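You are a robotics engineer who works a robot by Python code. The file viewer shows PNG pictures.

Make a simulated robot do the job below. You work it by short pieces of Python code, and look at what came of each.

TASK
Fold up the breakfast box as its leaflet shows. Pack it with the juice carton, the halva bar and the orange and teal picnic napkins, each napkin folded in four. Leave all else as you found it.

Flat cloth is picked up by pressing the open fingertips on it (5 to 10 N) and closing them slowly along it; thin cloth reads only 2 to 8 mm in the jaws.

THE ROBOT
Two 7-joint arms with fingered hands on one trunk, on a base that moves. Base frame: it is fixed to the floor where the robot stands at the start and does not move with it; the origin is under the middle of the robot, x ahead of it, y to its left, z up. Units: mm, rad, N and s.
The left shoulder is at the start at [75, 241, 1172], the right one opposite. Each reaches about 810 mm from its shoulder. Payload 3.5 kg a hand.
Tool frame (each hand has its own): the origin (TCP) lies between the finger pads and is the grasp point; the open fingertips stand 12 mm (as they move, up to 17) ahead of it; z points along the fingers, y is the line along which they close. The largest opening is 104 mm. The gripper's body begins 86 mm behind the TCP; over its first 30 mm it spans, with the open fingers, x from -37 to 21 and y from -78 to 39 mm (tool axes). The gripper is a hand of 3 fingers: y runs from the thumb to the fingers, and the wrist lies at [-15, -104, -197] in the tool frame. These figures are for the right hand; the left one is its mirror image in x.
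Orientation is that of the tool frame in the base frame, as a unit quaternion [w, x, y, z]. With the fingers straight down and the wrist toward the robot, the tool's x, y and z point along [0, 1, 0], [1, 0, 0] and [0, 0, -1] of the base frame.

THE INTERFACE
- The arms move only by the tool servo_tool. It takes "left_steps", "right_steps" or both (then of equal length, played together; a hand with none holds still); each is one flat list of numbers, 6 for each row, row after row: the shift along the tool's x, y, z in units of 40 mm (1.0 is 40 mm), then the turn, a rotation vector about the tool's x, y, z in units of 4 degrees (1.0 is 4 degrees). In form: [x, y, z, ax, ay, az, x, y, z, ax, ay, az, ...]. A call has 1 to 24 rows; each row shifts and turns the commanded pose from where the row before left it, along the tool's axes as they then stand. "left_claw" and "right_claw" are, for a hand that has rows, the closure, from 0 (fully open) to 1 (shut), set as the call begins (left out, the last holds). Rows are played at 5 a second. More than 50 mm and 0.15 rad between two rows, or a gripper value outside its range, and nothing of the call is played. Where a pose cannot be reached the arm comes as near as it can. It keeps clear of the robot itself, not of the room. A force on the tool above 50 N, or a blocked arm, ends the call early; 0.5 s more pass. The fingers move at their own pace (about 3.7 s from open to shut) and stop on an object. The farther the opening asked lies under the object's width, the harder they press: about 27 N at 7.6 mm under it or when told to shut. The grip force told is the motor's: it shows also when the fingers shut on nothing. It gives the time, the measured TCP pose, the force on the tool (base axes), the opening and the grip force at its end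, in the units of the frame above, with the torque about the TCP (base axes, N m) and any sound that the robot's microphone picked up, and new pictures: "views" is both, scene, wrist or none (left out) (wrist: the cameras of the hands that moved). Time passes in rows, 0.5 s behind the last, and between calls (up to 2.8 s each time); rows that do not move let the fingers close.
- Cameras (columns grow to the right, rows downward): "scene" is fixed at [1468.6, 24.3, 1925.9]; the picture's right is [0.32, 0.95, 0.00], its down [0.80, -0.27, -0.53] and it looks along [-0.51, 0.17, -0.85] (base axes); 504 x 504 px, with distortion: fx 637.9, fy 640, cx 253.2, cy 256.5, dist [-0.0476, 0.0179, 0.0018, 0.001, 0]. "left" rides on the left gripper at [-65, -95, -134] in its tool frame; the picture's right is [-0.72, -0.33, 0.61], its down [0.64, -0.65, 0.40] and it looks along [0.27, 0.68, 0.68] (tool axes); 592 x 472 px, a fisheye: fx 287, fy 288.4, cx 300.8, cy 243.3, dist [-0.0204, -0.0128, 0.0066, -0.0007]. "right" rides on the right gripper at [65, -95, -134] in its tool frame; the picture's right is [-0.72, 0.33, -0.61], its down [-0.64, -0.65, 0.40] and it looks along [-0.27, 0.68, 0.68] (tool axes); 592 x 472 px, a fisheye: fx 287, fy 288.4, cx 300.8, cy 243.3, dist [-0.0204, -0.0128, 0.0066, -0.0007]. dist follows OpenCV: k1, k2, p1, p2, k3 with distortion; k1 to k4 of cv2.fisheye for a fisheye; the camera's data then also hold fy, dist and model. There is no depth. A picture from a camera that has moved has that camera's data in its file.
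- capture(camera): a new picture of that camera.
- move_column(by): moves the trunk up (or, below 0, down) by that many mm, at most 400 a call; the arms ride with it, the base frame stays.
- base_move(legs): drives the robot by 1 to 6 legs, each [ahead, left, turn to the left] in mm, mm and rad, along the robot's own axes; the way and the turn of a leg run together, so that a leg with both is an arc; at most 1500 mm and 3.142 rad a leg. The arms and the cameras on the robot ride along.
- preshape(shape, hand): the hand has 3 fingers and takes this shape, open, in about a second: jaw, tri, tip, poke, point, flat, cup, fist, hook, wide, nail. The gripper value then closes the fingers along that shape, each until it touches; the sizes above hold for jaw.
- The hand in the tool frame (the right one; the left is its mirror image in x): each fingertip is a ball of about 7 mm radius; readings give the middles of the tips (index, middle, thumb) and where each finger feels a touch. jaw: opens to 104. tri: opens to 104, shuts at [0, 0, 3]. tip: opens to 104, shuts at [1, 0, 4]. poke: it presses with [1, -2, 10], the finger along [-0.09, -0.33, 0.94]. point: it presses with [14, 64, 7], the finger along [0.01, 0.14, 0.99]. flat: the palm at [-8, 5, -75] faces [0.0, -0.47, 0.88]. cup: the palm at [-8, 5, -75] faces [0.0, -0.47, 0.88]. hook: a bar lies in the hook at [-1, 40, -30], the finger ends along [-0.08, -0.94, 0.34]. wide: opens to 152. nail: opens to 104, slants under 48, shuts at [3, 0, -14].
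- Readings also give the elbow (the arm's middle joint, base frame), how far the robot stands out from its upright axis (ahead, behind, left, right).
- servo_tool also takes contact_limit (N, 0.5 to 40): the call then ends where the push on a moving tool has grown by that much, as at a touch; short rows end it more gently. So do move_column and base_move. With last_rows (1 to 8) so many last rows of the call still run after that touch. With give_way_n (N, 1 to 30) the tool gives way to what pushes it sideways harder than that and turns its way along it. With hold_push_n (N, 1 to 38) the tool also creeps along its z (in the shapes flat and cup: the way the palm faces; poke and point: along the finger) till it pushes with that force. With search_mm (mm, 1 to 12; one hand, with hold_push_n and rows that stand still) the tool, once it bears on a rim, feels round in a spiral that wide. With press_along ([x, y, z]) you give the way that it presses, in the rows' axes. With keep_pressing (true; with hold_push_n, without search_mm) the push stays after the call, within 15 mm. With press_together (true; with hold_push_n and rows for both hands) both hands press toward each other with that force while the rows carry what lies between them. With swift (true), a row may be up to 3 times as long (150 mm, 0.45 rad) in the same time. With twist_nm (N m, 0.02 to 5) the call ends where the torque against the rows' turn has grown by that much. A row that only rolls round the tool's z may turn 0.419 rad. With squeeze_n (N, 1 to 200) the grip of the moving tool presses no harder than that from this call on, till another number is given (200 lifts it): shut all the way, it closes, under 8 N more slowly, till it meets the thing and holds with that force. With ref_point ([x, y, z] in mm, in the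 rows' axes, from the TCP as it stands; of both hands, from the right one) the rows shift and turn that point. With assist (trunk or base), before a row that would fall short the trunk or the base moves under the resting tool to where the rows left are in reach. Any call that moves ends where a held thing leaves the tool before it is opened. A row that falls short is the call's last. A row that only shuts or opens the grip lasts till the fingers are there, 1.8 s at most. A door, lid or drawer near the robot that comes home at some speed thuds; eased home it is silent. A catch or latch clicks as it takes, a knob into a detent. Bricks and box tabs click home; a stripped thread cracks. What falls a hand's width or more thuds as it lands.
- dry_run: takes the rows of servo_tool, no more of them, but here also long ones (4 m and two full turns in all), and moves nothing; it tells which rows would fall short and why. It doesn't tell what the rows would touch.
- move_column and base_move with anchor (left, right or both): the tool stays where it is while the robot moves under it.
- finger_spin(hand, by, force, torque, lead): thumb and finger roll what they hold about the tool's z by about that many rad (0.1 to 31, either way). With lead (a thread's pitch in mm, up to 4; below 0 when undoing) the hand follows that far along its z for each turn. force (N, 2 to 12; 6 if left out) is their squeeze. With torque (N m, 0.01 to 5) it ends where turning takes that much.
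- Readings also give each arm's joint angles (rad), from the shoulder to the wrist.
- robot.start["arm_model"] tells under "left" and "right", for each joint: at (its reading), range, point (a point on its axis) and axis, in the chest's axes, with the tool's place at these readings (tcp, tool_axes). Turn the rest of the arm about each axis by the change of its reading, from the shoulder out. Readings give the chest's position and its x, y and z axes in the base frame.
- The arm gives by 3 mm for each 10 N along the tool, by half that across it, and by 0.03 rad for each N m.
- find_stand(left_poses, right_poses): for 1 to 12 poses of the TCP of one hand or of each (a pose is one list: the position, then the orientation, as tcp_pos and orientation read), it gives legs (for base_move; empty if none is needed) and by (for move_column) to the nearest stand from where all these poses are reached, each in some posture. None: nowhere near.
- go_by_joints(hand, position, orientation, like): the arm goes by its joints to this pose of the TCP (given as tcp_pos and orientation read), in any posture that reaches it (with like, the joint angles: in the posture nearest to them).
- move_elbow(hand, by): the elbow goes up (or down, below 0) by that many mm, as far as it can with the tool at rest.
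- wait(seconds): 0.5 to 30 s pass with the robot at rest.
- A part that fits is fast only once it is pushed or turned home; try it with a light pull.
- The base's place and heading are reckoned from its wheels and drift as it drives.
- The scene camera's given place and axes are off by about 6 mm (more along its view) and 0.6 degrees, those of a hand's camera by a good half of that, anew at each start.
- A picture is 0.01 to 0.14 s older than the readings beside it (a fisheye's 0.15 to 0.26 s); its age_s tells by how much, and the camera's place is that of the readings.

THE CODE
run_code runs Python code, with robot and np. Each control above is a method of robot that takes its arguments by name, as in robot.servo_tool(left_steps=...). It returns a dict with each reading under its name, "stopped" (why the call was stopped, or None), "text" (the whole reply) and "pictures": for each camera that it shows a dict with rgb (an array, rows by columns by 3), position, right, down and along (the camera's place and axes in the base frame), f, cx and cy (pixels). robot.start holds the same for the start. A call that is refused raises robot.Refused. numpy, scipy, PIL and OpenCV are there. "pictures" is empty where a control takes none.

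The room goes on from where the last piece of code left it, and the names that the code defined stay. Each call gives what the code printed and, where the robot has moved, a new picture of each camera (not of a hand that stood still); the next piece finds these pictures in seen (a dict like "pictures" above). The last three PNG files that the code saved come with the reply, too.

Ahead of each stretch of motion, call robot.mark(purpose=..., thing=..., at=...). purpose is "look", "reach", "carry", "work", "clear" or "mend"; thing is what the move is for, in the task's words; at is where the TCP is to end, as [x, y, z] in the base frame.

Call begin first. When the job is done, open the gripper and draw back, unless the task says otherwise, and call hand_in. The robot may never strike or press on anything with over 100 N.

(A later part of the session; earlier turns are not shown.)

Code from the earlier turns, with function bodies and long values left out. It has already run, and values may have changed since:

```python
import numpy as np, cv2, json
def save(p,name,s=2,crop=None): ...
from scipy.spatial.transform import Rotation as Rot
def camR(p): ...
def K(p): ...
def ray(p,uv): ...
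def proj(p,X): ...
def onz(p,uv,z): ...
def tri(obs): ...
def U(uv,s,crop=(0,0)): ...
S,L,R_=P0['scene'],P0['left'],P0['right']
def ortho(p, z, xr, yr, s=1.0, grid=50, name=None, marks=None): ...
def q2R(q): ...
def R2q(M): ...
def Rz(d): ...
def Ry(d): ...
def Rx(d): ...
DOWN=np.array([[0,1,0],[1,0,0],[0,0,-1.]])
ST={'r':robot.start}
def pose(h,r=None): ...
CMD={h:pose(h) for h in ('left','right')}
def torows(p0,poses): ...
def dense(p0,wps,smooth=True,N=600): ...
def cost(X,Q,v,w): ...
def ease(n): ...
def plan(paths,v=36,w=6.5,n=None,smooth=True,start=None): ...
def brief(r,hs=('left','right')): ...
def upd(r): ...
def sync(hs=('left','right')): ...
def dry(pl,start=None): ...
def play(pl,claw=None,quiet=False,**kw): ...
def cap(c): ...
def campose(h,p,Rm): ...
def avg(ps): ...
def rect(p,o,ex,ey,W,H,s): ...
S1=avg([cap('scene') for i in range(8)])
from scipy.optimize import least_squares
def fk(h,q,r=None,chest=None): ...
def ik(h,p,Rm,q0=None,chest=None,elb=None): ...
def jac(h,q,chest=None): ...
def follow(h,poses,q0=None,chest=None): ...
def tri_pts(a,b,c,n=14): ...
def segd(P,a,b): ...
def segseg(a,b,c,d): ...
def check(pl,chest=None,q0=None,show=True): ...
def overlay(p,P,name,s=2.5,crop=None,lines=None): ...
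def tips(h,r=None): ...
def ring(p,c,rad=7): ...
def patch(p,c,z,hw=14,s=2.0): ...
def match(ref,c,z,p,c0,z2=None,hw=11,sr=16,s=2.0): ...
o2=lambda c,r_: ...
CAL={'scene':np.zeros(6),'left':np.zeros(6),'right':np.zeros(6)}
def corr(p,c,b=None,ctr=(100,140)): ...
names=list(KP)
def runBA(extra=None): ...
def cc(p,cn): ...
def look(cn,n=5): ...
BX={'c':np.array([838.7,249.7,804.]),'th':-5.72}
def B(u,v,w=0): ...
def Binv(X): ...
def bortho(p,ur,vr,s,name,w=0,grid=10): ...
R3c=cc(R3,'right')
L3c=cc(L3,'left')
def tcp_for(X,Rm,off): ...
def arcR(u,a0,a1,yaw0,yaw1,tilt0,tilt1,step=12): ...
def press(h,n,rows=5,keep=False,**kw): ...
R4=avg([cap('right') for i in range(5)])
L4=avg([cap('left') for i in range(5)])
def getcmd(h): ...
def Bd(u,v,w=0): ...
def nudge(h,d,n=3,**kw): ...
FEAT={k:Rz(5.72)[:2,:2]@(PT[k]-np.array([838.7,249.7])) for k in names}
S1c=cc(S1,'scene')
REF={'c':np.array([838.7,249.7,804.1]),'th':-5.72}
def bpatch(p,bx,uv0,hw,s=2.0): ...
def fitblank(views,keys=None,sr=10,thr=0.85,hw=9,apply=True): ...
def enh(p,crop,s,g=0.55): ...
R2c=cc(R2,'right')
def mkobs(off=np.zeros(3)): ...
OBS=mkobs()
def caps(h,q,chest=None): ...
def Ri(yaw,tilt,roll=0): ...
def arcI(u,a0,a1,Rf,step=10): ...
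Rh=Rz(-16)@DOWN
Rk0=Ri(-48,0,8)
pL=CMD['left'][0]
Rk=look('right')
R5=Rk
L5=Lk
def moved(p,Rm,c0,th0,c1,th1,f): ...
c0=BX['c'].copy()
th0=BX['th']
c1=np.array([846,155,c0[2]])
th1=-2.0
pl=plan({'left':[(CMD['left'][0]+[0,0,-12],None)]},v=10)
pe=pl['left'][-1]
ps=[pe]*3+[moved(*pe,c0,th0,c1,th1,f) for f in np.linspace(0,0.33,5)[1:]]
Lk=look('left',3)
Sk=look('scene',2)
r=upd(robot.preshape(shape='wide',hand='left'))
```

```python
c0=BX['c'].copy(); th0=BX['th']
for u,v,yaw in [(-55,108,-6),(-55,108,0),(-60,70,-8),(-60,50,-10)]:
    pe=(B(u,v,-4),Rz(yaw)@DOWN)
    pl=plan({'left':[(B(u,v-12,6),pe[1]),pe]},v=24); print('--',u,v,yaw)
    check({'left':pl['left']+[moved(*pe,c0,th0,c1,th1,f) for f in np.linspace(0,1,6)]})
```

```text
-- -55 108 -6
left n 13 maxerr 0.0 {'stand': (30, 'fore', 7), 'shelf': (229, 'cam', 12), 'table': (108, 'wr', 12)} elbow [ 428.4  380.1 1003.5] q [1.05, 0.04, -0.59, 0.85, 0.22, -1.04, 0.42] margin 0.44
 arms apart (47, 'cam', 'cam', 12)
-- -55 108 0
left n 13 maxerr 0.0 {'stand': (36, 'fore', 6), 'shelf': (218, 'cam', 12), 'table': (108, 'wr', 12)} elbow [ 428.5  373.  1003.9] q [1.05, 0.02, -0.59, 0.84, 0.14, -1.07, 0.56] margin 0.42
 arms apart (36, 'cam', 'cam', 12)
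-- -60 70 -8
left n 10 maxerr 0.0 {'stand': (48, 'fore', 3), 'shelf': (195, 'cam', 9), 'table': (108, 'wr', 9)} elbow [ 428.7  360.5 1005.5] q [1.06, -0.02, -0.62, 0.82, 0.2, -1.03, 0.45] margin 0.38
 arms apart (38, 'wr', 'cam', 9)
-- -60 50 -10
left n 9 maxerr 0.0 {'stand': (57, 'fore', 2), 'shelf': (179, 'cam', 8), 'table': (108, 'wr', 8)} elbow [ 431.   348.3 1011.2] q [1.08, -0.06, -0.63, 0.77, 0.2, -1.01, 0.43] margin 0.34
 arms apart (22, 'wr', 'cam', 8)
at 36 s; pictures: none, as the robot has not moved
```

```python
pe=(B(-50,112,-3),Rz(-6)@DOWN)
pl=plan({'left':[(B(-53,100,6),pe[1]),pe]},v=24)
robot.mark(purpose='work',thing='breakfast box',at=[float(x) for x in moved(*pe,c0,th0,c1,th1,1)[0]])
r=play(pl)
ps=[pe]*4+[moved(*pe,c0,th0,c1,th1,f) for f in (0.04,0.11,0.18,0.25)]
r=play({'left':ps},hold_push_n=6,keep_pressing=True); print(r['left_fingertips'])
BX['c']=c0+(c1-c0)*0.12
Lk=look('left',3); Sk=look('scene',2)
fitblank([Sk],sr=20,apply=False); fitblank([Lk],sr=20)
```

```text
t=37.9 stopped=None
 left p=[803.7 367.1 799.8] err=[0.3 0.  0.1]/0.2deg F=[0.0, -0.4, 0.2] w=151.9 g=0.0 el=[425.0, 436.0, 1006.0]
 right p=[769.8  44.8 850.1] err=[-0.2 -0.2  0.1]/0.3deg F=[-0.6, -0.1, -0.2] w=40.0 g=0.0 el=[439.0, -66.0, 1022.0]
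  * left joints allow a turn about the tool's z of: [0.524, -0.873]
t=40.0 stopped=None
 left p=[804.1 342.4 794.7] err=[ 1.6 -0.1 -5. ]/0.6deg F=[0.4, 2.8, 4.9] w=151.9 g=0.1 el=[426.0, 422.0, 1004.0]
 right p=[769.5  45.  850.4] err=[-0.5  0.   0.4]/0.3deg F=[-0.2, -0.4, 0.1] w=40.0 g=0.2 el=[439.0, -66.0, 1022.0]
  * left_still pressing with: 6
  * left_touch: [None, [8.2, 87.7, -7.1], [0.1, -83.7, -9.4]]
  * left joints allow a turn about the tool's z of: [0.524, -0.873]
[[-5.9, 83.1, -15.3], [11.8, 84.1, -13.9], [-0.1, -83.9, -15.8]]
fit n=26 [839.75, 247.84, -5.52] med res 0.15
fit n=15 [843.98, 247.67, -5.47] med res 0.57
at 40 s; pictures: scene, left
```

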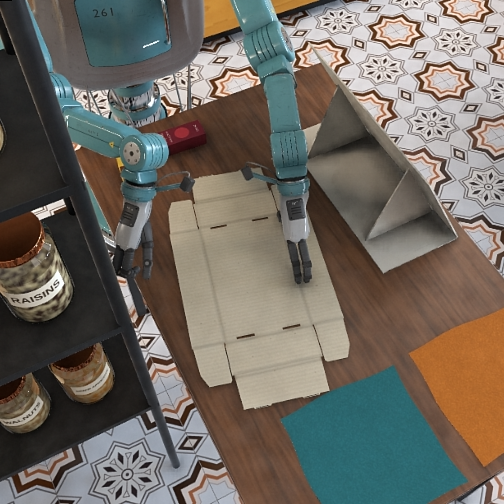

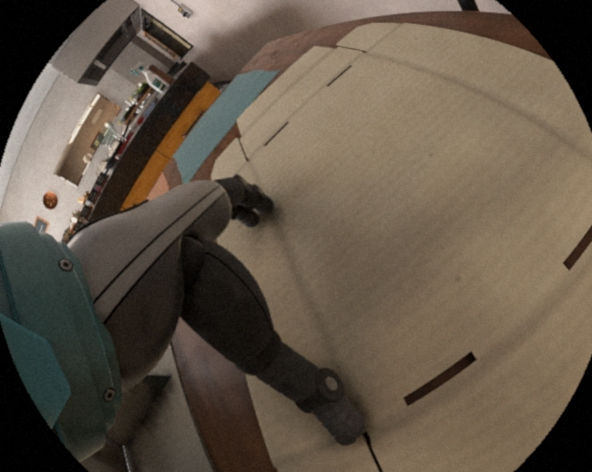

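```python
getcmd('left')
BX['c'][:2]=[843,247.7]; BX['th']=-5.5
c0=BX['c'].copy(); th0=BX['th']
for roll in (0,8,14):
    Rp=Rz(th0+1.8)@Rx(roll)@DOWN
    LI=np.array([-5.9,0,-14.5])
    pe=(tcp_for(B(-40,163,5),Rp,LI),Rp)
    pl=plan({'left':[(CMD['left'][0]+[0,4,14],None),(pe[0]+[0,-8,10],Rp),pe]},v=22); print('--',roll,Rp[:,2],pe[0])
    pc=(tcp_for(B(-40,156.5,5),Rp,LI),Rp)
    check({'left':pl['left']+[moved(*pc,c0,th0,c1,th1,f) for f in np.linspace(0,1,6)]})
```

```text
-- 0 [ 0.  0. -1.] [819.2 419.7 793.2]
left n 13 maxerr 0.0 {'stand': (5, 'fore', 5), 'shelf': (278, 'cam', 12), 'table': (102, 'wr', 6)} elbow [ 435.6  396.6 1015.9] q [1.1, 0.09, -0.55, 0.72, 0.29, -0.95, 0.33] margin 0.49
 arms apart (76, 'cam', 'cam', 12)
-- 8 [ 0.   0.1 -1. ] [819.3 421.6 794.2]
left n 13 maxerr 0.0 {'stand': (15, 'fore', 5), 'shelf': (260, 'cam', 12), 'table': (97, 'cam', 12)} elbow [ 439.2  383.9 1021.6] q [1.12, 0.05, -0.61, 0.69, 0.16, -0.99, 0.39] margin 0.46
 arms apart (69, 'cam', 'cam', 12)
-- 14 [ 0.   0.2 -1. ] [819.4 423.  795.1]
left n 13 maxerr 0.0 {'stand': (24, 'fore', 6), 'shelf': (247, 'cam', 12), 'table': (88, 'cam', 6)} elbow [ 442.3  372.  1027.4] q [1.15, 0.02, -0.66, 0.64, 0.07, -1.01, 0.42] margin 0.42
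 arms apart (66, 'cam', 'cam', 12)
at 40 s; pictures: scene
```

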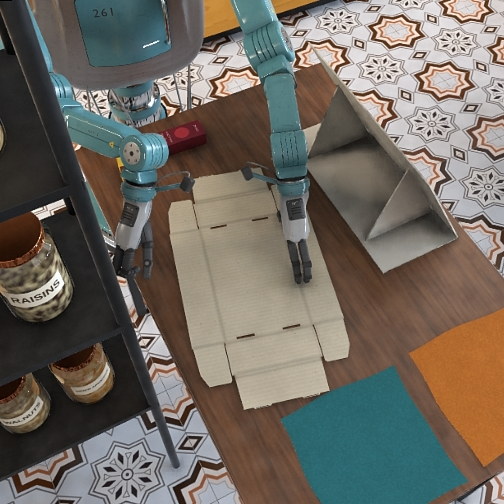

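```python
Rp=Rz(th0+1.8)@Ry(-0.7)@Rx(12)@DOWN
pe=(tcp_for(B(-42,163,5.5),Rp,LI),Rp)
pl=plan({'left':[(CMD['left'][0]+[0,4,14],None),(pe[0]+[0,-8,10],Rp),pe]},v=22)
pc=(tcp_for(B(-42,156.5,5.5),Rp,LI),Rp)
robot.mark(purpose='reach',thing='breakfast box',at=[float(x) for x in pe[0]])
r=play(pl); print(r['left_fingertips'],Binv(tips('left')))
robot.mark(purpose='work',thing='breakfast box',at=[float(x) for x in moved(*pc,c0,th0,c1,th1,1)[0]])
ps=[pe]*3+[pc]+[moved(*pc,c0,th0,c1,th1,f) for f in (0.08,0.18,0.28,0.38,0.46)]
r=play({'left':ps},hold_push_n=3,press_along=[float(x) for x in Rp.T@[0,0,-1]]); print(r['left_fingertips'],tips('left'))
BX['c']=c0+(c1-c0)*0.42; BX['th']=-4
Lk=look('left',3); Sk=look('scene',2); Rk=look('right',3)
fitblank([Sk],sr=20,apply=False); fitblank([Lk,Rk],sr=20); print(Binv(tips('left')))
```

```text
t=41.8 stopped=None
 left p=[818.  422.8 795.3] err=[0.5 0.1 0.1]/0.2deg F=[-0.4, 0.0, 0.5] w=151.6 g=0.0 el=[434.0, 436.0, 1020.0]
 right p=[769.9  44.8 850.1] err=[-0.1 -0.2  0.1]/0.3deg F=[-0.4, -0.1, -0.1] w=40.0 g=0.2 el=[439.0, -66.0, 1022.0]
  * left joints allow a turn about the tool's z of: [0.349, -0.698]
[[-5.9, 83.1, -15.3], [11.5, 83.4, -12.1], [-1.0, -84.6, -15.3]] [[  41.5  165.7    7.2]
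 [  41.3  183.3    7.7]
 [-126.2  165.     6.5]]
t=44.1 stopped=None
 left p=[813.5 372.9 791.8] err=[-0.1  0.1 -3.4]/0.4deg F=[-0.2, 1.8, 2.5] w=151.9 g=0.1 el=[435.0, 410.0, 1015.0]
 right p=[769.7  45.  850.2] err=[-0.3  0.   0.2]/0.3deg F=[-0.2, -0.2, -0.1] w=40.0 g=0.2 el=[439.0, -66.0, 1022.0]
  * left_touch: [[-8.2, 82.9, -10.6], None, [-2.2, -84.0, -10.5]]
  * left joints allow a turn about the tool's z of: [0.524, -0.524]
[[-5.9, 83.1, -15.3], [11.5, 83.4, -12.1], [0.3, -83.6, -16.2]] [[896.1 361.  806.1]
 [897.1 378.7 806.5]
 [729.7 372.9 807.2]]
fit n=26 [840.72, 207.02, -3.7] med res 0.27
fit n=14 [844.29, 207.95, -4.07] med res 0.66
[[  40.9  156.4    3.4]
 [  40.5  174.     3.8]
 [-126.   156.4    4.5]]
at 44 s; pictures: scene, left
```

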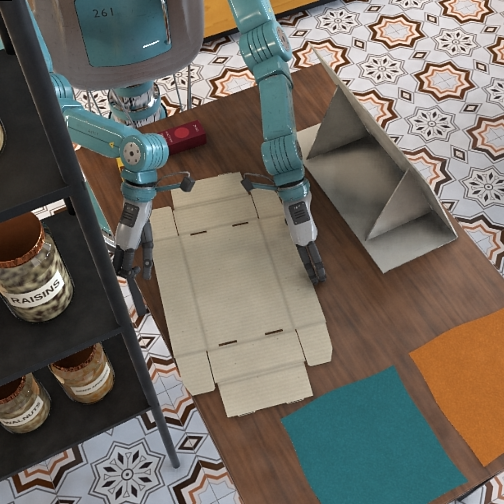

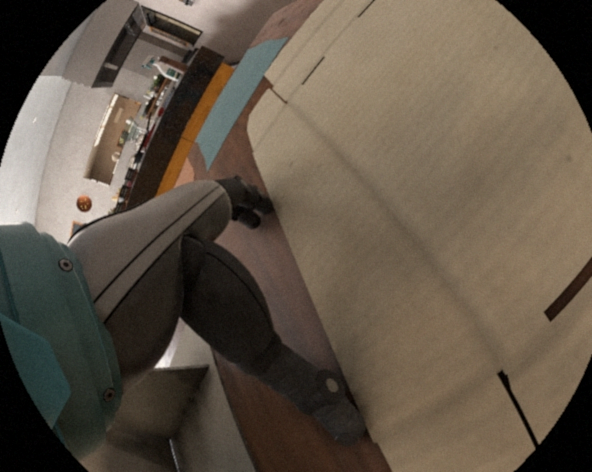

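```python
def postfit(obs):
    A=[];b=[]
    for p,uv in obs:
        d=ray(p,uv)[0]; n=np.array([-d[1],d[0]]); n/=np.linalg.norm(n); A.append(n); b.append(n@p['position'][:2])
    x=np.linalg.lstsq(np.array(A),np.array(b),rcond=None)[0]; return x,(np.array(A)@x-np.array(b))
print(postfit([(R5,U((950,10),2.5)),(R5,U((745,272),2.5)),(R5,U((622,465),2.5)),(L5,U((935,5),2.5)),(L5,U((1012,135),2.5)),(L3c,U((635,5),2.5)),(L3c,U((895,298),2.5)),(R2c,U((1310,113),2.5)),(R2c,U((810,482),2.5)),(S1c,U((527,1395),3)),(S1c,U((290,750),3))]))
print(postfit([(R5,U((880,990),2.5)),(R5,U((1120,920),2.5)),(R2c,U((1470,358),2.5)),(R2c,U((740,765),2.5)),(L3c,U((1238,400),2.5)),(cc(R_,'right'),U((1180,20),2.5)),(cc(R_,'right'),U((400,758),2.5))]))
ortho(Rk,802.8,(600,1150),(-100,200),2.4,50,'o1.png');
```

```text
(array([941.6, -19.8]), array([ 2.3,  0.9,  1.2,  1.1, -1.7, -0.6, -2.6, -3.8,  1.3, -1.1, -1. ]))
(array([674.9, -55.8]), array([ 6.7,  0.7, -5.6,  4. , -7.5,  2.3,  5.2]))
at 44 s; pictures: o1.png
```

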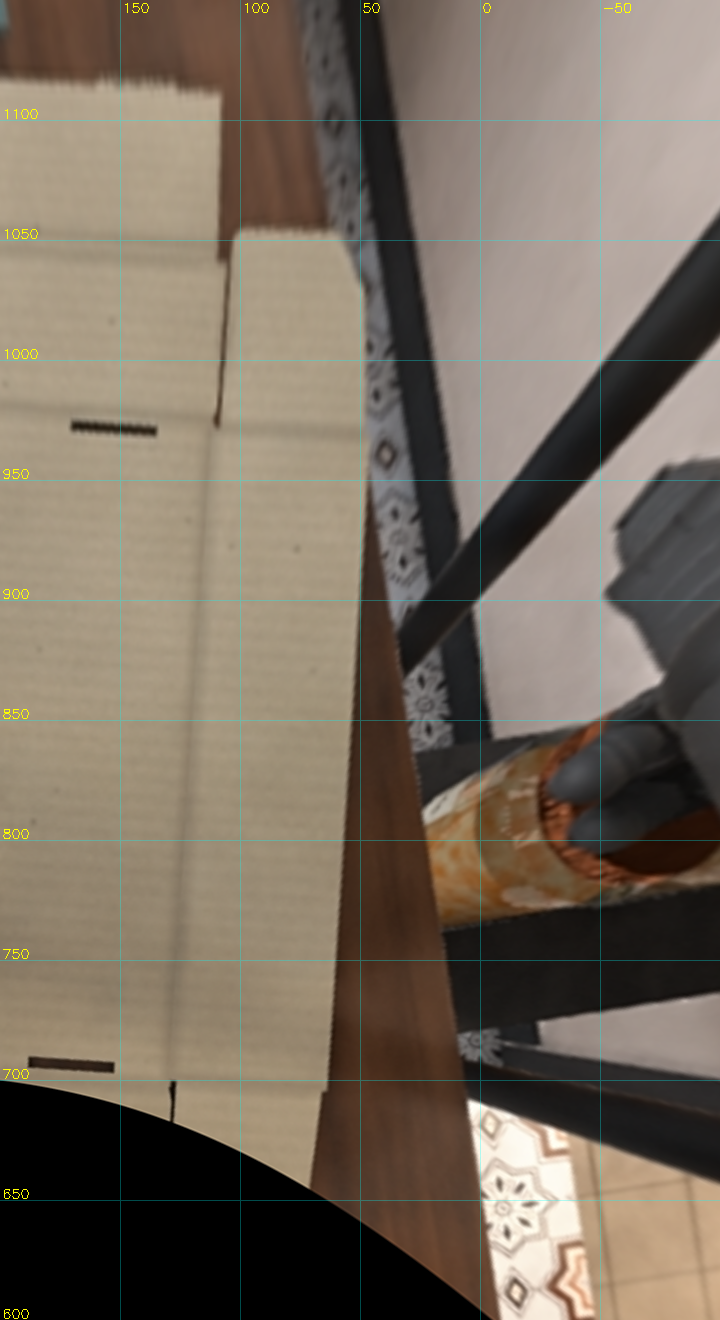

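```python
L6,R6=Lk,Rk; BX6={'c':BX['c'].copy(),'th':BX['th']}
getcmd('left'); dz=CMD['left'][0][2]-pc[0][2]
ps=[moved(*pc,c0,th0,c1,th1,f) for f in (0.53,0.63,0.73,0.83,0.93,1.0)]
ps=[(p+[0,0,dz],Rm) for p,Rm in ps]
r=play({'left':ps},hold_push_n=3,press_along=[float(x) for x in Rp.T@[0,0,-1]])
BX['c']=c1.copy(); BX['th']=th1
Lk=look('left',5); Sk=look('scene',3); Rk=look('right',5)
for p in (Sk,Lk,Rk): fitblank([p],sr=12,apply=False)
L7,R7,S7=Lk,Rk,Sk
save(Rk,'r.png',2.5); save(Sk,'s.png',4,(90,110,380,440))
```

```text
t=45.9 stopped=None
 left p=[809.6 322.1 791.8] err=[-0.1  0.4  1. ]/0.3deg F=[-0.4, 2.1, 3.3] w=151.9 g=0.0 el=[438.0, 379.0, 1018.0]
 right p=[769.7  45.  850.2] err=[-0.3  0.   0.2]/0.3deg F=[-0.2, -0.1, -0.2] w=40.0 g=0.2 el=[439.0, -66.0, 1022.0]
  * left_touch: [[-7.8, 81.3, -9.6], None, [-1.7, -84.4, -8.8]]
  * left joints allow a turn about the tool's z of: [0.524, -0.349]
fit n=21 [840.46, 157.28, -2.21] med res 0.21
fit n=9 [844.0, 157.88, -2.12] med res 0.17
fit n=15 [843.45, 157.58, -2.14] med res 0.50
at 46 s; pictures: scene, left, r.png, s.png
```

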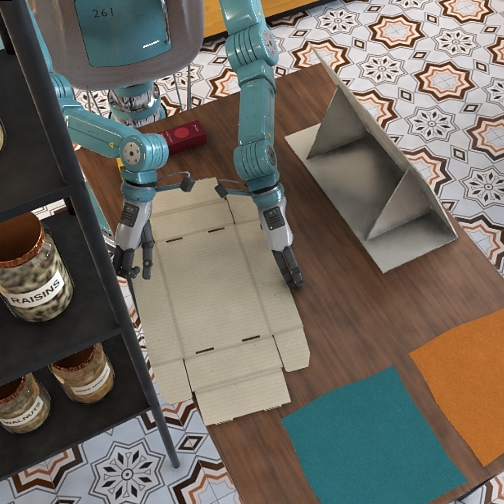

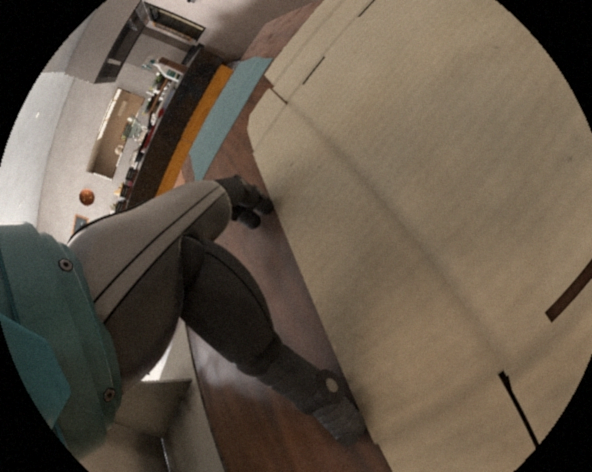

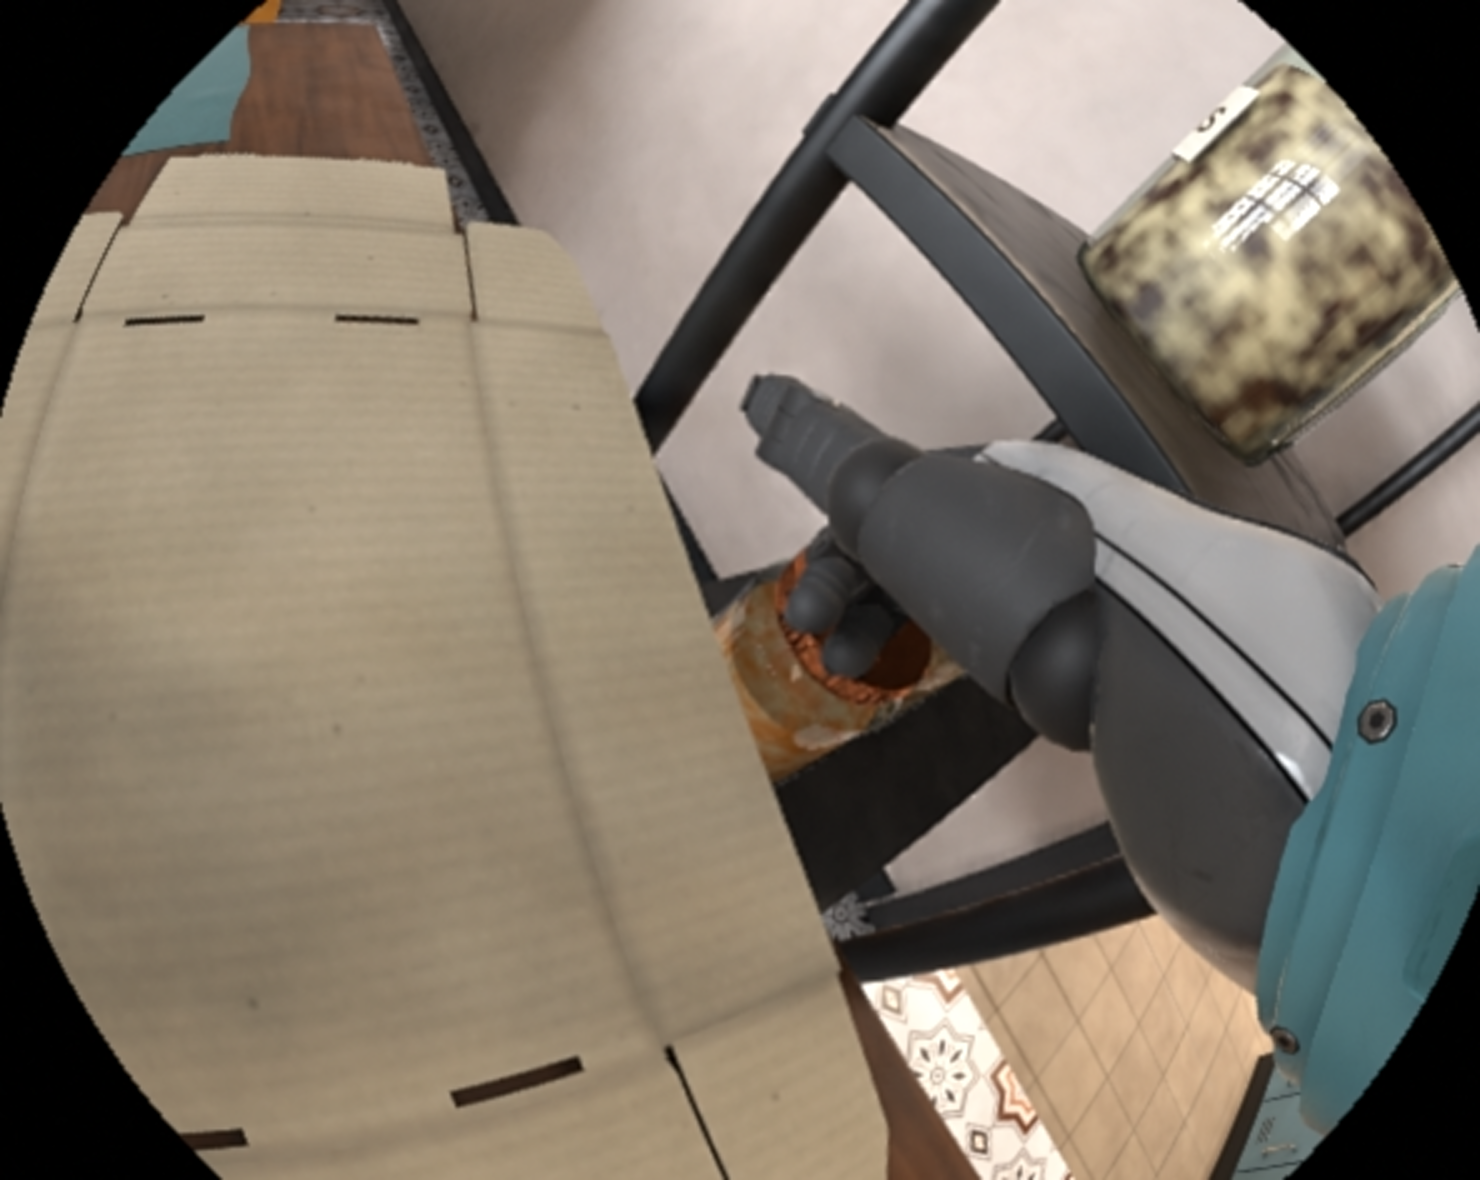

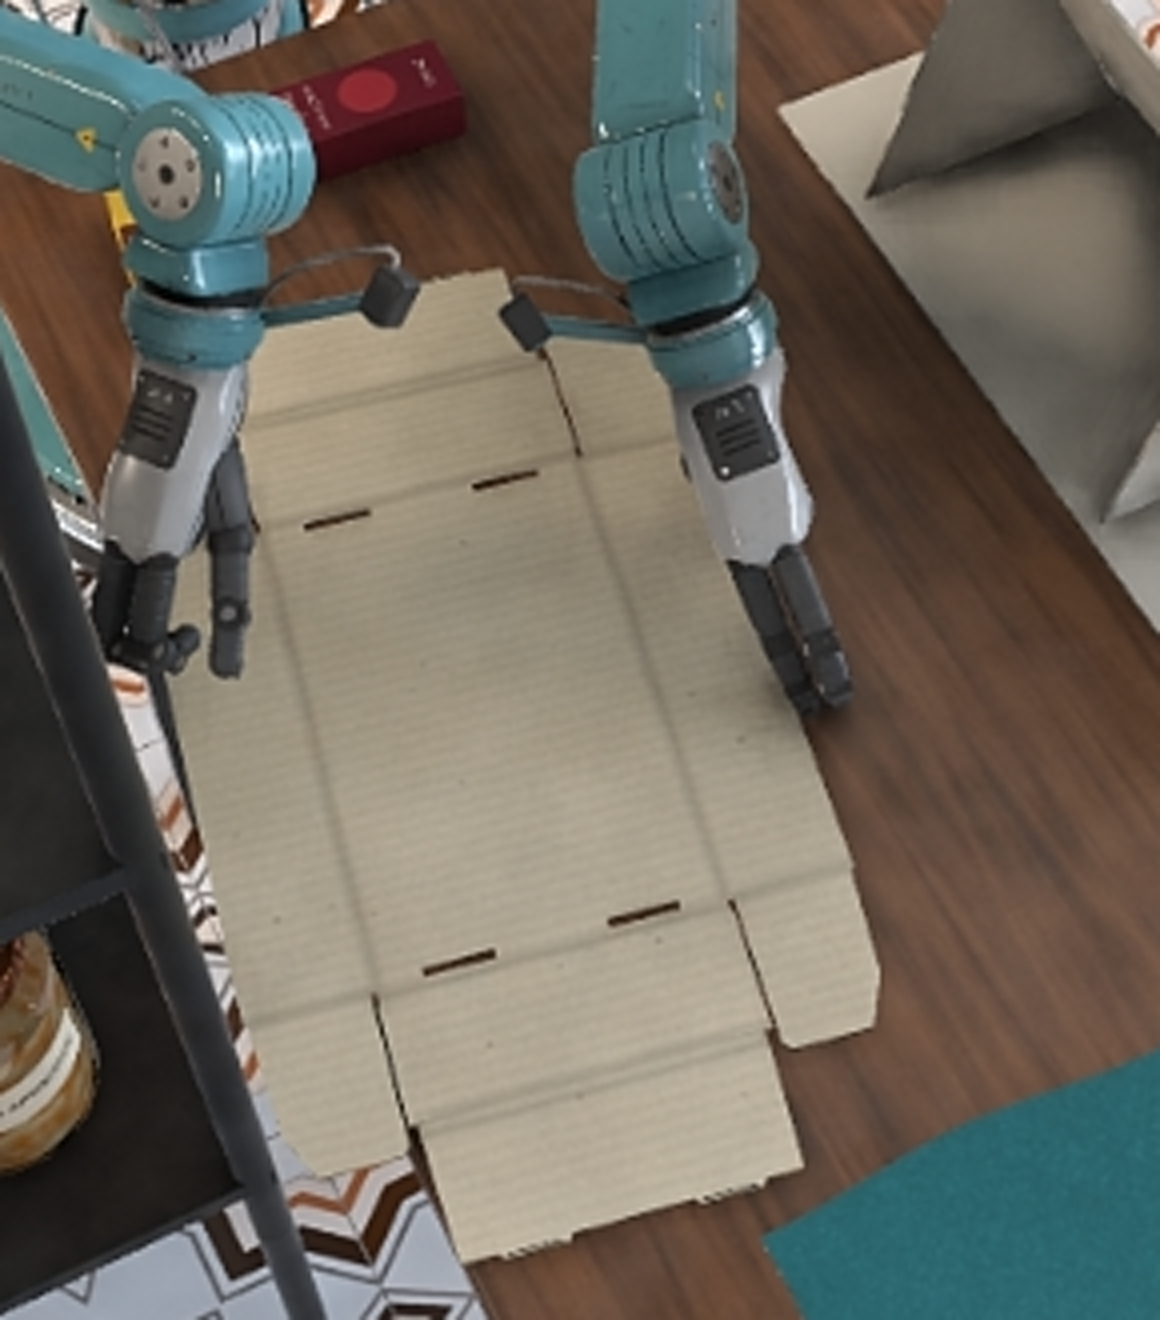

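```python
BP={'A':[838.7,249.7,-5.72],'B':[841,250.5,-5.95],'C':[843,207.7,-4.0],'D':[843,157.6,-2.15]}
V2=[(S1c,'scene','A'),(R2c,'right','A'),(R3c,'right','A'),(L3c,'left','A'),(cc(R4,'right'),'right','A'),(cc(L4,'left'),'left','A'),(R5,'right','B'),(L5,'left','B'),(L6,'left','C'),(R6,'right','C'),(L7,'left','D'),(R7,'right','D'),(S7,'scene','D')]
def feats(p,bp,sr=8,thr=0.86,hw=9):
    bx={'c':np.array([bp[0],bp[1],802.8]),'th':bp[2]}; out=[]
    for n_,k in enumerate(names):
        a=bpatch(S1c,REF,FEAT[k],hw); b=bpatch(p,bx,FEAT[k],hw+sr)
        if b is None: continue
        m=cv2.matchTemplate(b,a,cv2.TM_CCOEFF_NORMED); i,j=np.unravel_index(m.argmax(),m.shape)
        if m[i,j]<thr or min(i,j)==0 or max(i,j)==m.shape[0]-1: continue
        di=0.5*(m[i-1,j]-m[i+1,j])/(m[i-1,j]-2*m[i,j]+m[i+1,j]); dj=0.5*(m[i,j-1]-m[i,j+1])/(m[i,j-1]-2*m[i,j]+m[i,j+1])
        X=bx['c']+Rz(bx['th'])@np.array([FEAT[k][0]+(i+di)/2-sr,FEAT[k][1]+(j+dj)/2-sr,0]); out.append((n_,proj(p,X)[0]))
    return out
FO=[feats(p,BP[b]) for p,cn,b in V2]; print([len(f) for f in FO])
bn=list(BP); F0=np.array([FEAT[k] for k in names]); nv=len(V2)
def un(x): return {'scene':x[0:6],'left':x[6:12],'right':x[12:18]},x[18],x[19:31].reshape(4,3),x[31:31+6*nv].reshape(nv,6),x[31+6*nv],x[32+6*nv:].reshape(-1,2)
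def f(x):
    cal,z,bp,pv,sc,dF=un(x); e=[]
    for i,(p,cn,b) in enumerate(V2):
        q=corr(p,cal[cn]+pv[i]); idx=[a for a,_ in FO[i]]; t=bp[bn.index(b)]
        X=np.c_[((F0*(1+sc)+dF)[idx])@Rz(t[2])[:2,:2].T+t[:2],np.full(len(idx),z)]
        e.append(((proj(q,X)-np.array([u for _,u in FO[i]]))/0.45).ravel())
    e+=[(cal['scene']+CAL['scene'])/np.r_[[0.008]*3,5,5,9],(cal['left']+CAL['left'])/np.r_[[0.005]*3,[2.5]*3],(cal['right']+CAL['right'])/np.r_[[0.005]*3,[2.5]*3],[(z-802.8)/0.5,sc/0.01],(pv/np.r_[[0.0015]*3,[0.5]*3]).ravel(),dF.ravel()/0.4]
    return np.concatenate(e)
x0=np.r_[np.zeros(18),802.8,np.array(list(BP.values())).ravel(),np.zeros(6*nv+1+2*len(names))]
xs=np.r_[np.tile([.003]*3+[3]*3,3),1,np.tile([1,1,.2],4),np.tile([.001]*3+[1]*3,nv),.003,np.ones(2*len(names))]
s=least_squares(f,x0,loss='soft_l1',f_scale=1.2,x_scale=xs,max_nfev=40)
cal,z,bp,pv,sc,dF=un(s.x); print(np.sqrt(np.mean(s.fun**2)),z,sc,bp.round(2).tolist())
for k in cal: print(k,np.degrees(cal[k][:3]).round(2).tolist(),cal[k][3:])
print(np.c_[np.degrees(pv[:,:3])*10,pv[:,3:]]); print(ST['r']['right_fingertips'])
```

```text
[28, 28, 20, 20, 16, 15, 7, 14, 8, 8, 9, 15, 20]
0.732833777779937 802.7948268044738 0.004434990946106801 [[839.57, 250.5, -5.77], [840.06, 251.09, -5.97], [841.82, 207.85, -3.83], [842.03, 158.15, -2.25]]
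scene [-0.06, -0.01, -0.06] [ 1.   2.4 -4. ]
left [-0.02, -0.03, -0.1] [-0.   1.1 -1.1]
right [0.05, -0.06, 0.0] [-1.2  0.1  0.1]
[[ 0.   0.1  0.1 -0.   0.  -0. ]
 [-0.2  0.2 -0.6 -0.1 -0.1 -0.4]
 [ 0.4 -0.2 -0.1  0.1 -0.1  0.1]
 [-0.1  0.3  0.4  0.  -0.1  0.3]
 [-0.2 -0.4  0.3  0.   0.3  0.1]
 [ 0.4 -0.1  0.   0.  -0.  -0.4]
 [ 0.1  0.2  0.1 -0.1 -0.  -0. ]
 [-0.  -0.1 -0.3  0.2 -0.   0.1]
 [-0.1 -0.1 -0.2  0.1 -0.1  0. ]
 [ 0.   0.2  0.3 -0.1  0.1  0. ]
 [-0.1  0.1 -0.1 -0.3  0.2 -0.1]
 [-0.2 -0.1  0.   0.2 -0.1  0.2]
 [-0.  -0.2  0.   0.  -0.   0. ]]
[[7.8, 33.2, -17.0], [-10.6, 37.3, -10.8], [49.6, 48.1, -42.0]]
at 46 s; pictures: none, as the robot has not moved
```

```python
for k in CAL: CAL[k]=CAL[k]+cal[k]
S1c=cc(S1,'scene'); REF={'c':np.array([839.57,250.5,802.8]),'th':-5.77}
for k in names: FEAT[k]=FEAT[k]*1.0044
BX.update(c=np.array([842.0,158.2,802.8]),th=-2.25)
VC,VE,UC,UE=85.9,151.7,138.1,135.6
OBS['shelf']=np.array([(678,-53,z) for z in np.arange(700,1700,15.)]+[(941,-18,z) for z in np.arange(700,1700,15.)]+[(678+263*t,-56+36*t,z) for t in np.linspace(0,1,24) for z in (930,955,1350)])
getcmd('left'); getcmd('right')
HK=np.array([7.8,33.2,-17.])
Rk0=CMD['right'][1]; print(Rk0@np.array(ST['r']['right_fingertips']).T)
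uh=-27
def hk(v,w,Rm=None,u=None):
    Rm=Rk0 if Rm is None else Rm; return (tcp_for(B(uh if u is None else u,v,w),Rm,HK),Rm)
Rpin=Rz(-4)@Rx(2)@DOWN
pinp=(B(-42,128,-5.5),Rpin)
plL=[(CMD['left'][0]+[0,3,12],None),(pinp[0]+[0,0,8],Rpin),pinp]
plR=[hk(-150,35),hk(-163,14),hk(-163,-13)]
pl=plan({'left':plL,'right':plR},v=20); qq=check(pl)
def tiltpose(a):
    c,s=np.cos(np.radians(a)),np.sin(np.radians(a)); rr=np.interp(a,[0,3,8,55],[232,231,226,221]); n=9.5
    return hk(VC-rr*c-n*s,-1.5+rr*s-n*c)
pl2=plan({'right':[hk(-147,-13),hk(-146.5,-8)]+[tiltpose(a) for a in (4,8,15,25,35,45,52)]},start={'right':pl['right'][-1]},v=24)
check(pl2,q0=qq);
```

```text
[[ 26.2  16.   64.3]
 [-21.1 -35.7  -6.8]
 [ 17.9   9.2  48.5]]
left n 7 maxerr 0.0 {'stand': (70, 'up', 1), 'shelf': (252, 'cam', 5), 'table': (91, 'cam', 0)} elbow [ 433.7  382.5 1011.7] q [1.08, 0.05, -0.55, 0.76, 0.24, -0.99, 0.31] margin 0.44
right n 7 maxerr 0.0 {'stand': (340, 'cam', 0), 'shelf': (31, 'hand', 1), 'table': (78, 'wr', 6)} elbow [ 434.8  -55.1 1018.2] q [1.12, -0.07, -0.83, 0.64, -0.02, -1.25, 1.55] margin 0.33
 arms apart (61, 'cam', 'cam', 2)
right n 11 maxerr 0.0 {'stand': (263, 'cam', 10), 'shelf': (39, 'hand', 3), 'table': (78, 'wr', 0)} elbow [ 453.5   16.5 1121.6] q [1.47, -0.32, -0.77, 0.52, 0.04, -1.54, 1.49] margin 0.08
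 arms apart (48, 'cam', 'cam', 2)
at 46 s; pictures: scene
```

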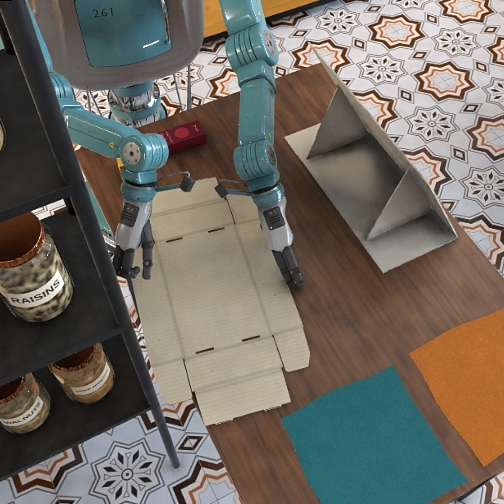

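```python
robot.mark(purpose='reach',thing='breakfast box',at=[float(x) for x in hk(-147,-13)[0]])
pl=plan({'left':plL,'right':plR+[hk(-156,-13.5),hk(-148,-13)]},v=18)
r=play(pl)
if not r['stopped']:
    robot.mark(purpose='work',thing='breakfast box',at=[float(x) for x in pinp[0]])
    r=press('left',10,rows=4,keep=True)
print(Binv(tips('right')),Binv(tips('left')))
Rk=look('right'); save(Rk,'r.png',5,(220,130,460,340))
```

```text
t=48.0 stopped=None
 left p=[805.  288.4 796.9] err=[-0.1  0.6 -0.4]/0.2deg F=[0.3, -0.1, 0.8] w=151.9 g=0.1 el=[434.0, 382.0, 1012.0]
 right p=[782.9  32.8 771.7] err=[-0.1  0.3 -0.2]/0.3deg F=[0.2, 0.0, 0.1] w=40.0 g=0.1 el=[443.0, -48.0, 1035.0]
  * left joints allow a turn about the tool's z of: [0.524, -0.524]
  * right joints allow a turn about the tool's z of: [0.0, -1.222]
t=49.3 stopped=None
 left p=[806.  287.8 794.1] err=[ 0.9  0.  -3.2]/0.9deg F=[-2.5, 0.8, 9.2] w=151.9 g=0.0 el=[433.0, 381.0, 1011.0]
 right p=[781.9  32.5 772.1] err=[-1.1  0.   0.2]/0.3deg F=[0.1, 0.1, 0.0] w=40.0 g=0.0 el=[443.0, -48.0, 1035.0]
  * left_mean force: [-1.61, 0.5, 6.31]
  * left_still pressing with: 10
  * left_touch: [None, [7.8, 87.8, -7.6], [0.6, -84.1, -10.9]]
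  * right_mean force: [0.01, -0.05, -0.05]
  * left joints allow a turn about the tool's z of: [0.524, -0.524]
[[ -28.1 -148.   -12.9]
 [ -37.6 -163.   -21.6]
 [   9.4 -132.2   17.8]] [[  40.3  119.2    6.6]
 [  42.8  135.9    6.8]
 [-124.5  129.9    5.5]]
at 49 s; pictures: scene, right, left, r.png
```

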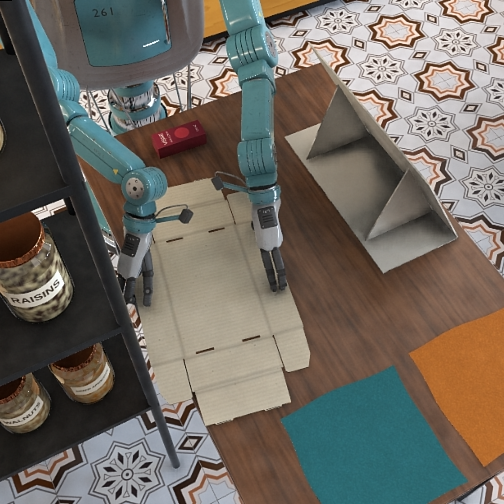

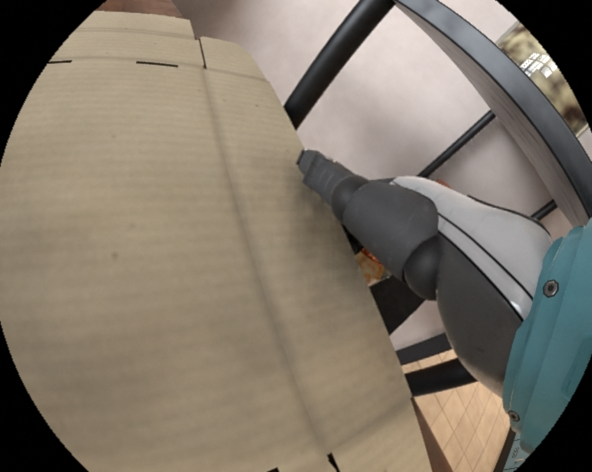

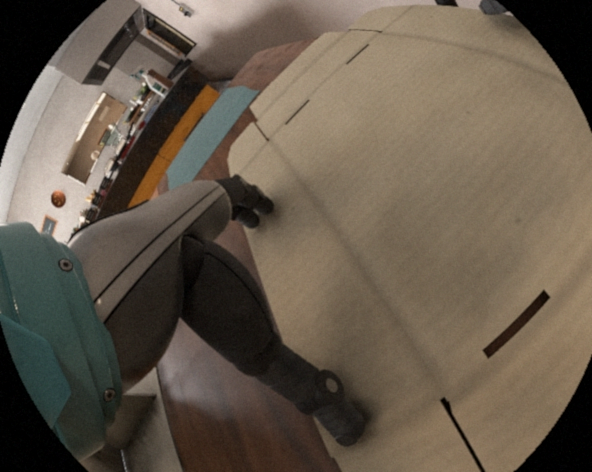

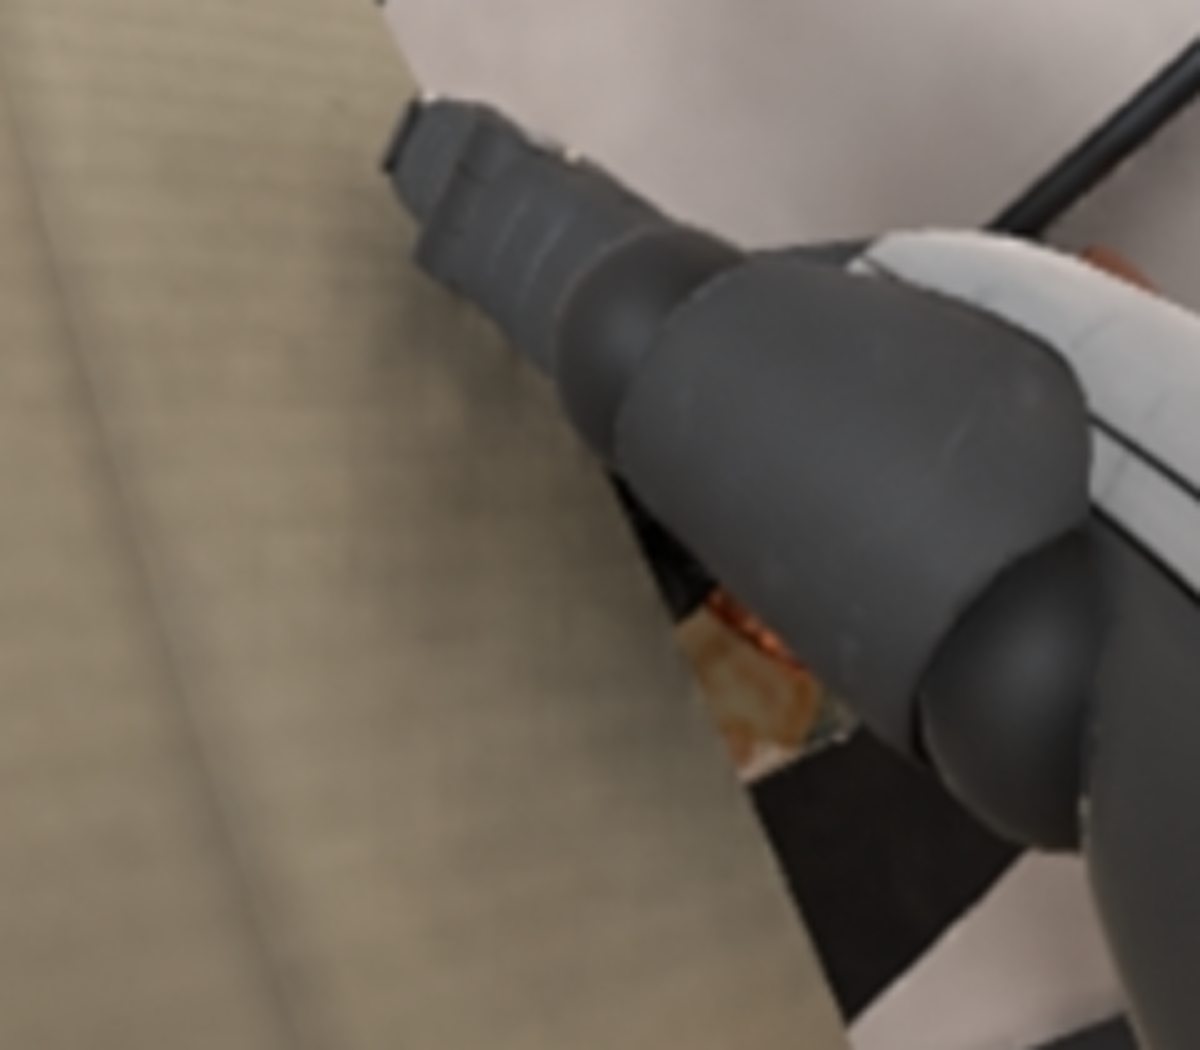

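```python
robot.mark(purpose='work',thing='breakfast box',at=[float(x) for x in tiltpose(52)[0]])
pl=plan({'right':[hk(-147,-8)]+[tiltpose(a) for a in (4,8,13,18)]},v=16)
r=play(pl); print(Binv(tips('right')))
# wire model of the box: angles in degrees
def rotax(P,o,a,ang): return (P-o)@Rot.from_rotvec(np.array(a,float)*np.radians(ang)).as_matrix().T+o
ANG={k:0. for k in('wR','wL','eNR','eNL','eFR','eFL','EN','EF','sN','sF','iN','iF')}
HZ=-1.4
def panels(A,floorT=None):
    P={}; Z=lambda L_:np.array([[u,v,HZ] for u,v in L_],float)
    P['floor']=Z([(-UC,-VC),(UC,-VC),(UC,VC),(-UC,VC)])
    for sn,s in(('R',-1),('L',1)):
        w=lambda X:rotax(X,np.array([0,s*VC,HZ]),[s,0,0],A['w'+sn])
        P['w'+sn]=w(Z([(-UE,s*VC),(UE,s*VC),(UE,s*VE),(-UE,s*VE)]))
        for en,e in(('N',-1),('F',1)):
            X=Z([(e*UE,s*89.5),(e*213.5,s*89.5),(e*217.5,s*93.5),(e*217.5,s*134),(e*192.5,s*146),(e*UE,s*150)])
            P['e'+en+sn]=w(rotax(X,np.array([e*UE,0,HZ]),[0,-e,0],A['e'+en+sn]))
    for en,e in(('N',-1),('F',1)):
        f1=lambda X:rotax(X,np.array([e*UC,0,HZ]),[0,-e,0],A['E'+en])
        f2=lambda X:f1(rotax(X,np.array([e*203,0,HZ]),[0,-e,0],A['s'+en]))
        f3=lambda X:f2(rotax(X,np.array([e*210,0,HZ]),[0,-e,0],A['i'+en]))
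        P['E'+en]=f1(Z([(e*UC,-88),(e*203,-88),(e*203,88),(e*UC,88)]))
        P['s'+en]=f2(Z([(e*203,-84),(e*210,-84),(e*210,84),(e*203,84)]))
        P['i'+en]=f3(Z([(e*210,-84),(e*273.5,-81),(e*273.5,81),(e*210,84)]))
    if floorT is not None: P={k:floorT(v) for k,v in P.items()}
    return {k:BX['c']+v@Rz(BX['th']).T for k,v in P.items()}
def wire(A=None,floorT=None): return [np.r_[v,v[:1]] for v in panels(A or ANG,floorT).values()]
def show(A=None,floorT=None,cams=('scene','left','right'),scrop=(90,110,380,440),n=3):
    out={}
    for c in cams:
        p=look(c,n); out[c]=p
        overlay(p,None,c[0]+'.png',4 if c=='scene' else 2.4,scrop if c=='scene' else None,wire(A,floorT))
    return out
A=dict(ANG,wL=18); V=show(A,lambda X:rotax(X,np.array([0,VC,HZ]),[-1,0,0],18))
```

```text
t=51.2 stopped=None
 left p=[807.  288.3 796. ] err=[ 1.9  0.5 -1.3]/0.9deg F=[-1.4, 2.7, 9.9] w=151.9 g=0.0 el=[433.0, 382.0, 1011.0]
 right p=[783.2  45.6 843.9] err=[-0.5 -3.9  0. ]/0.5deg F=[-0.3, -5.6, -0.1] w=40.0 g=0.3 el=[458.0, -70.0, 1062.0]
  * left_still pressing with: 10
  * left_touch: [[-6.8, 82.5, -8.9], [5.7, 87.1, -6.0], [-1.2, -84.5, -9.9]]
  * right_touch: [[13.7, 47.3, -28.6], None, None]
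  * right joints allow a turn about the tool's z of: [0.175, -1.92]
[[ -27.1 -135.3   57.7]
 [ -37.2 -150.1   50.2]
 [  10.1 -119.8   89.7]]
at 51 s; pictures: scene, right, s.png, l.png, r.png
```

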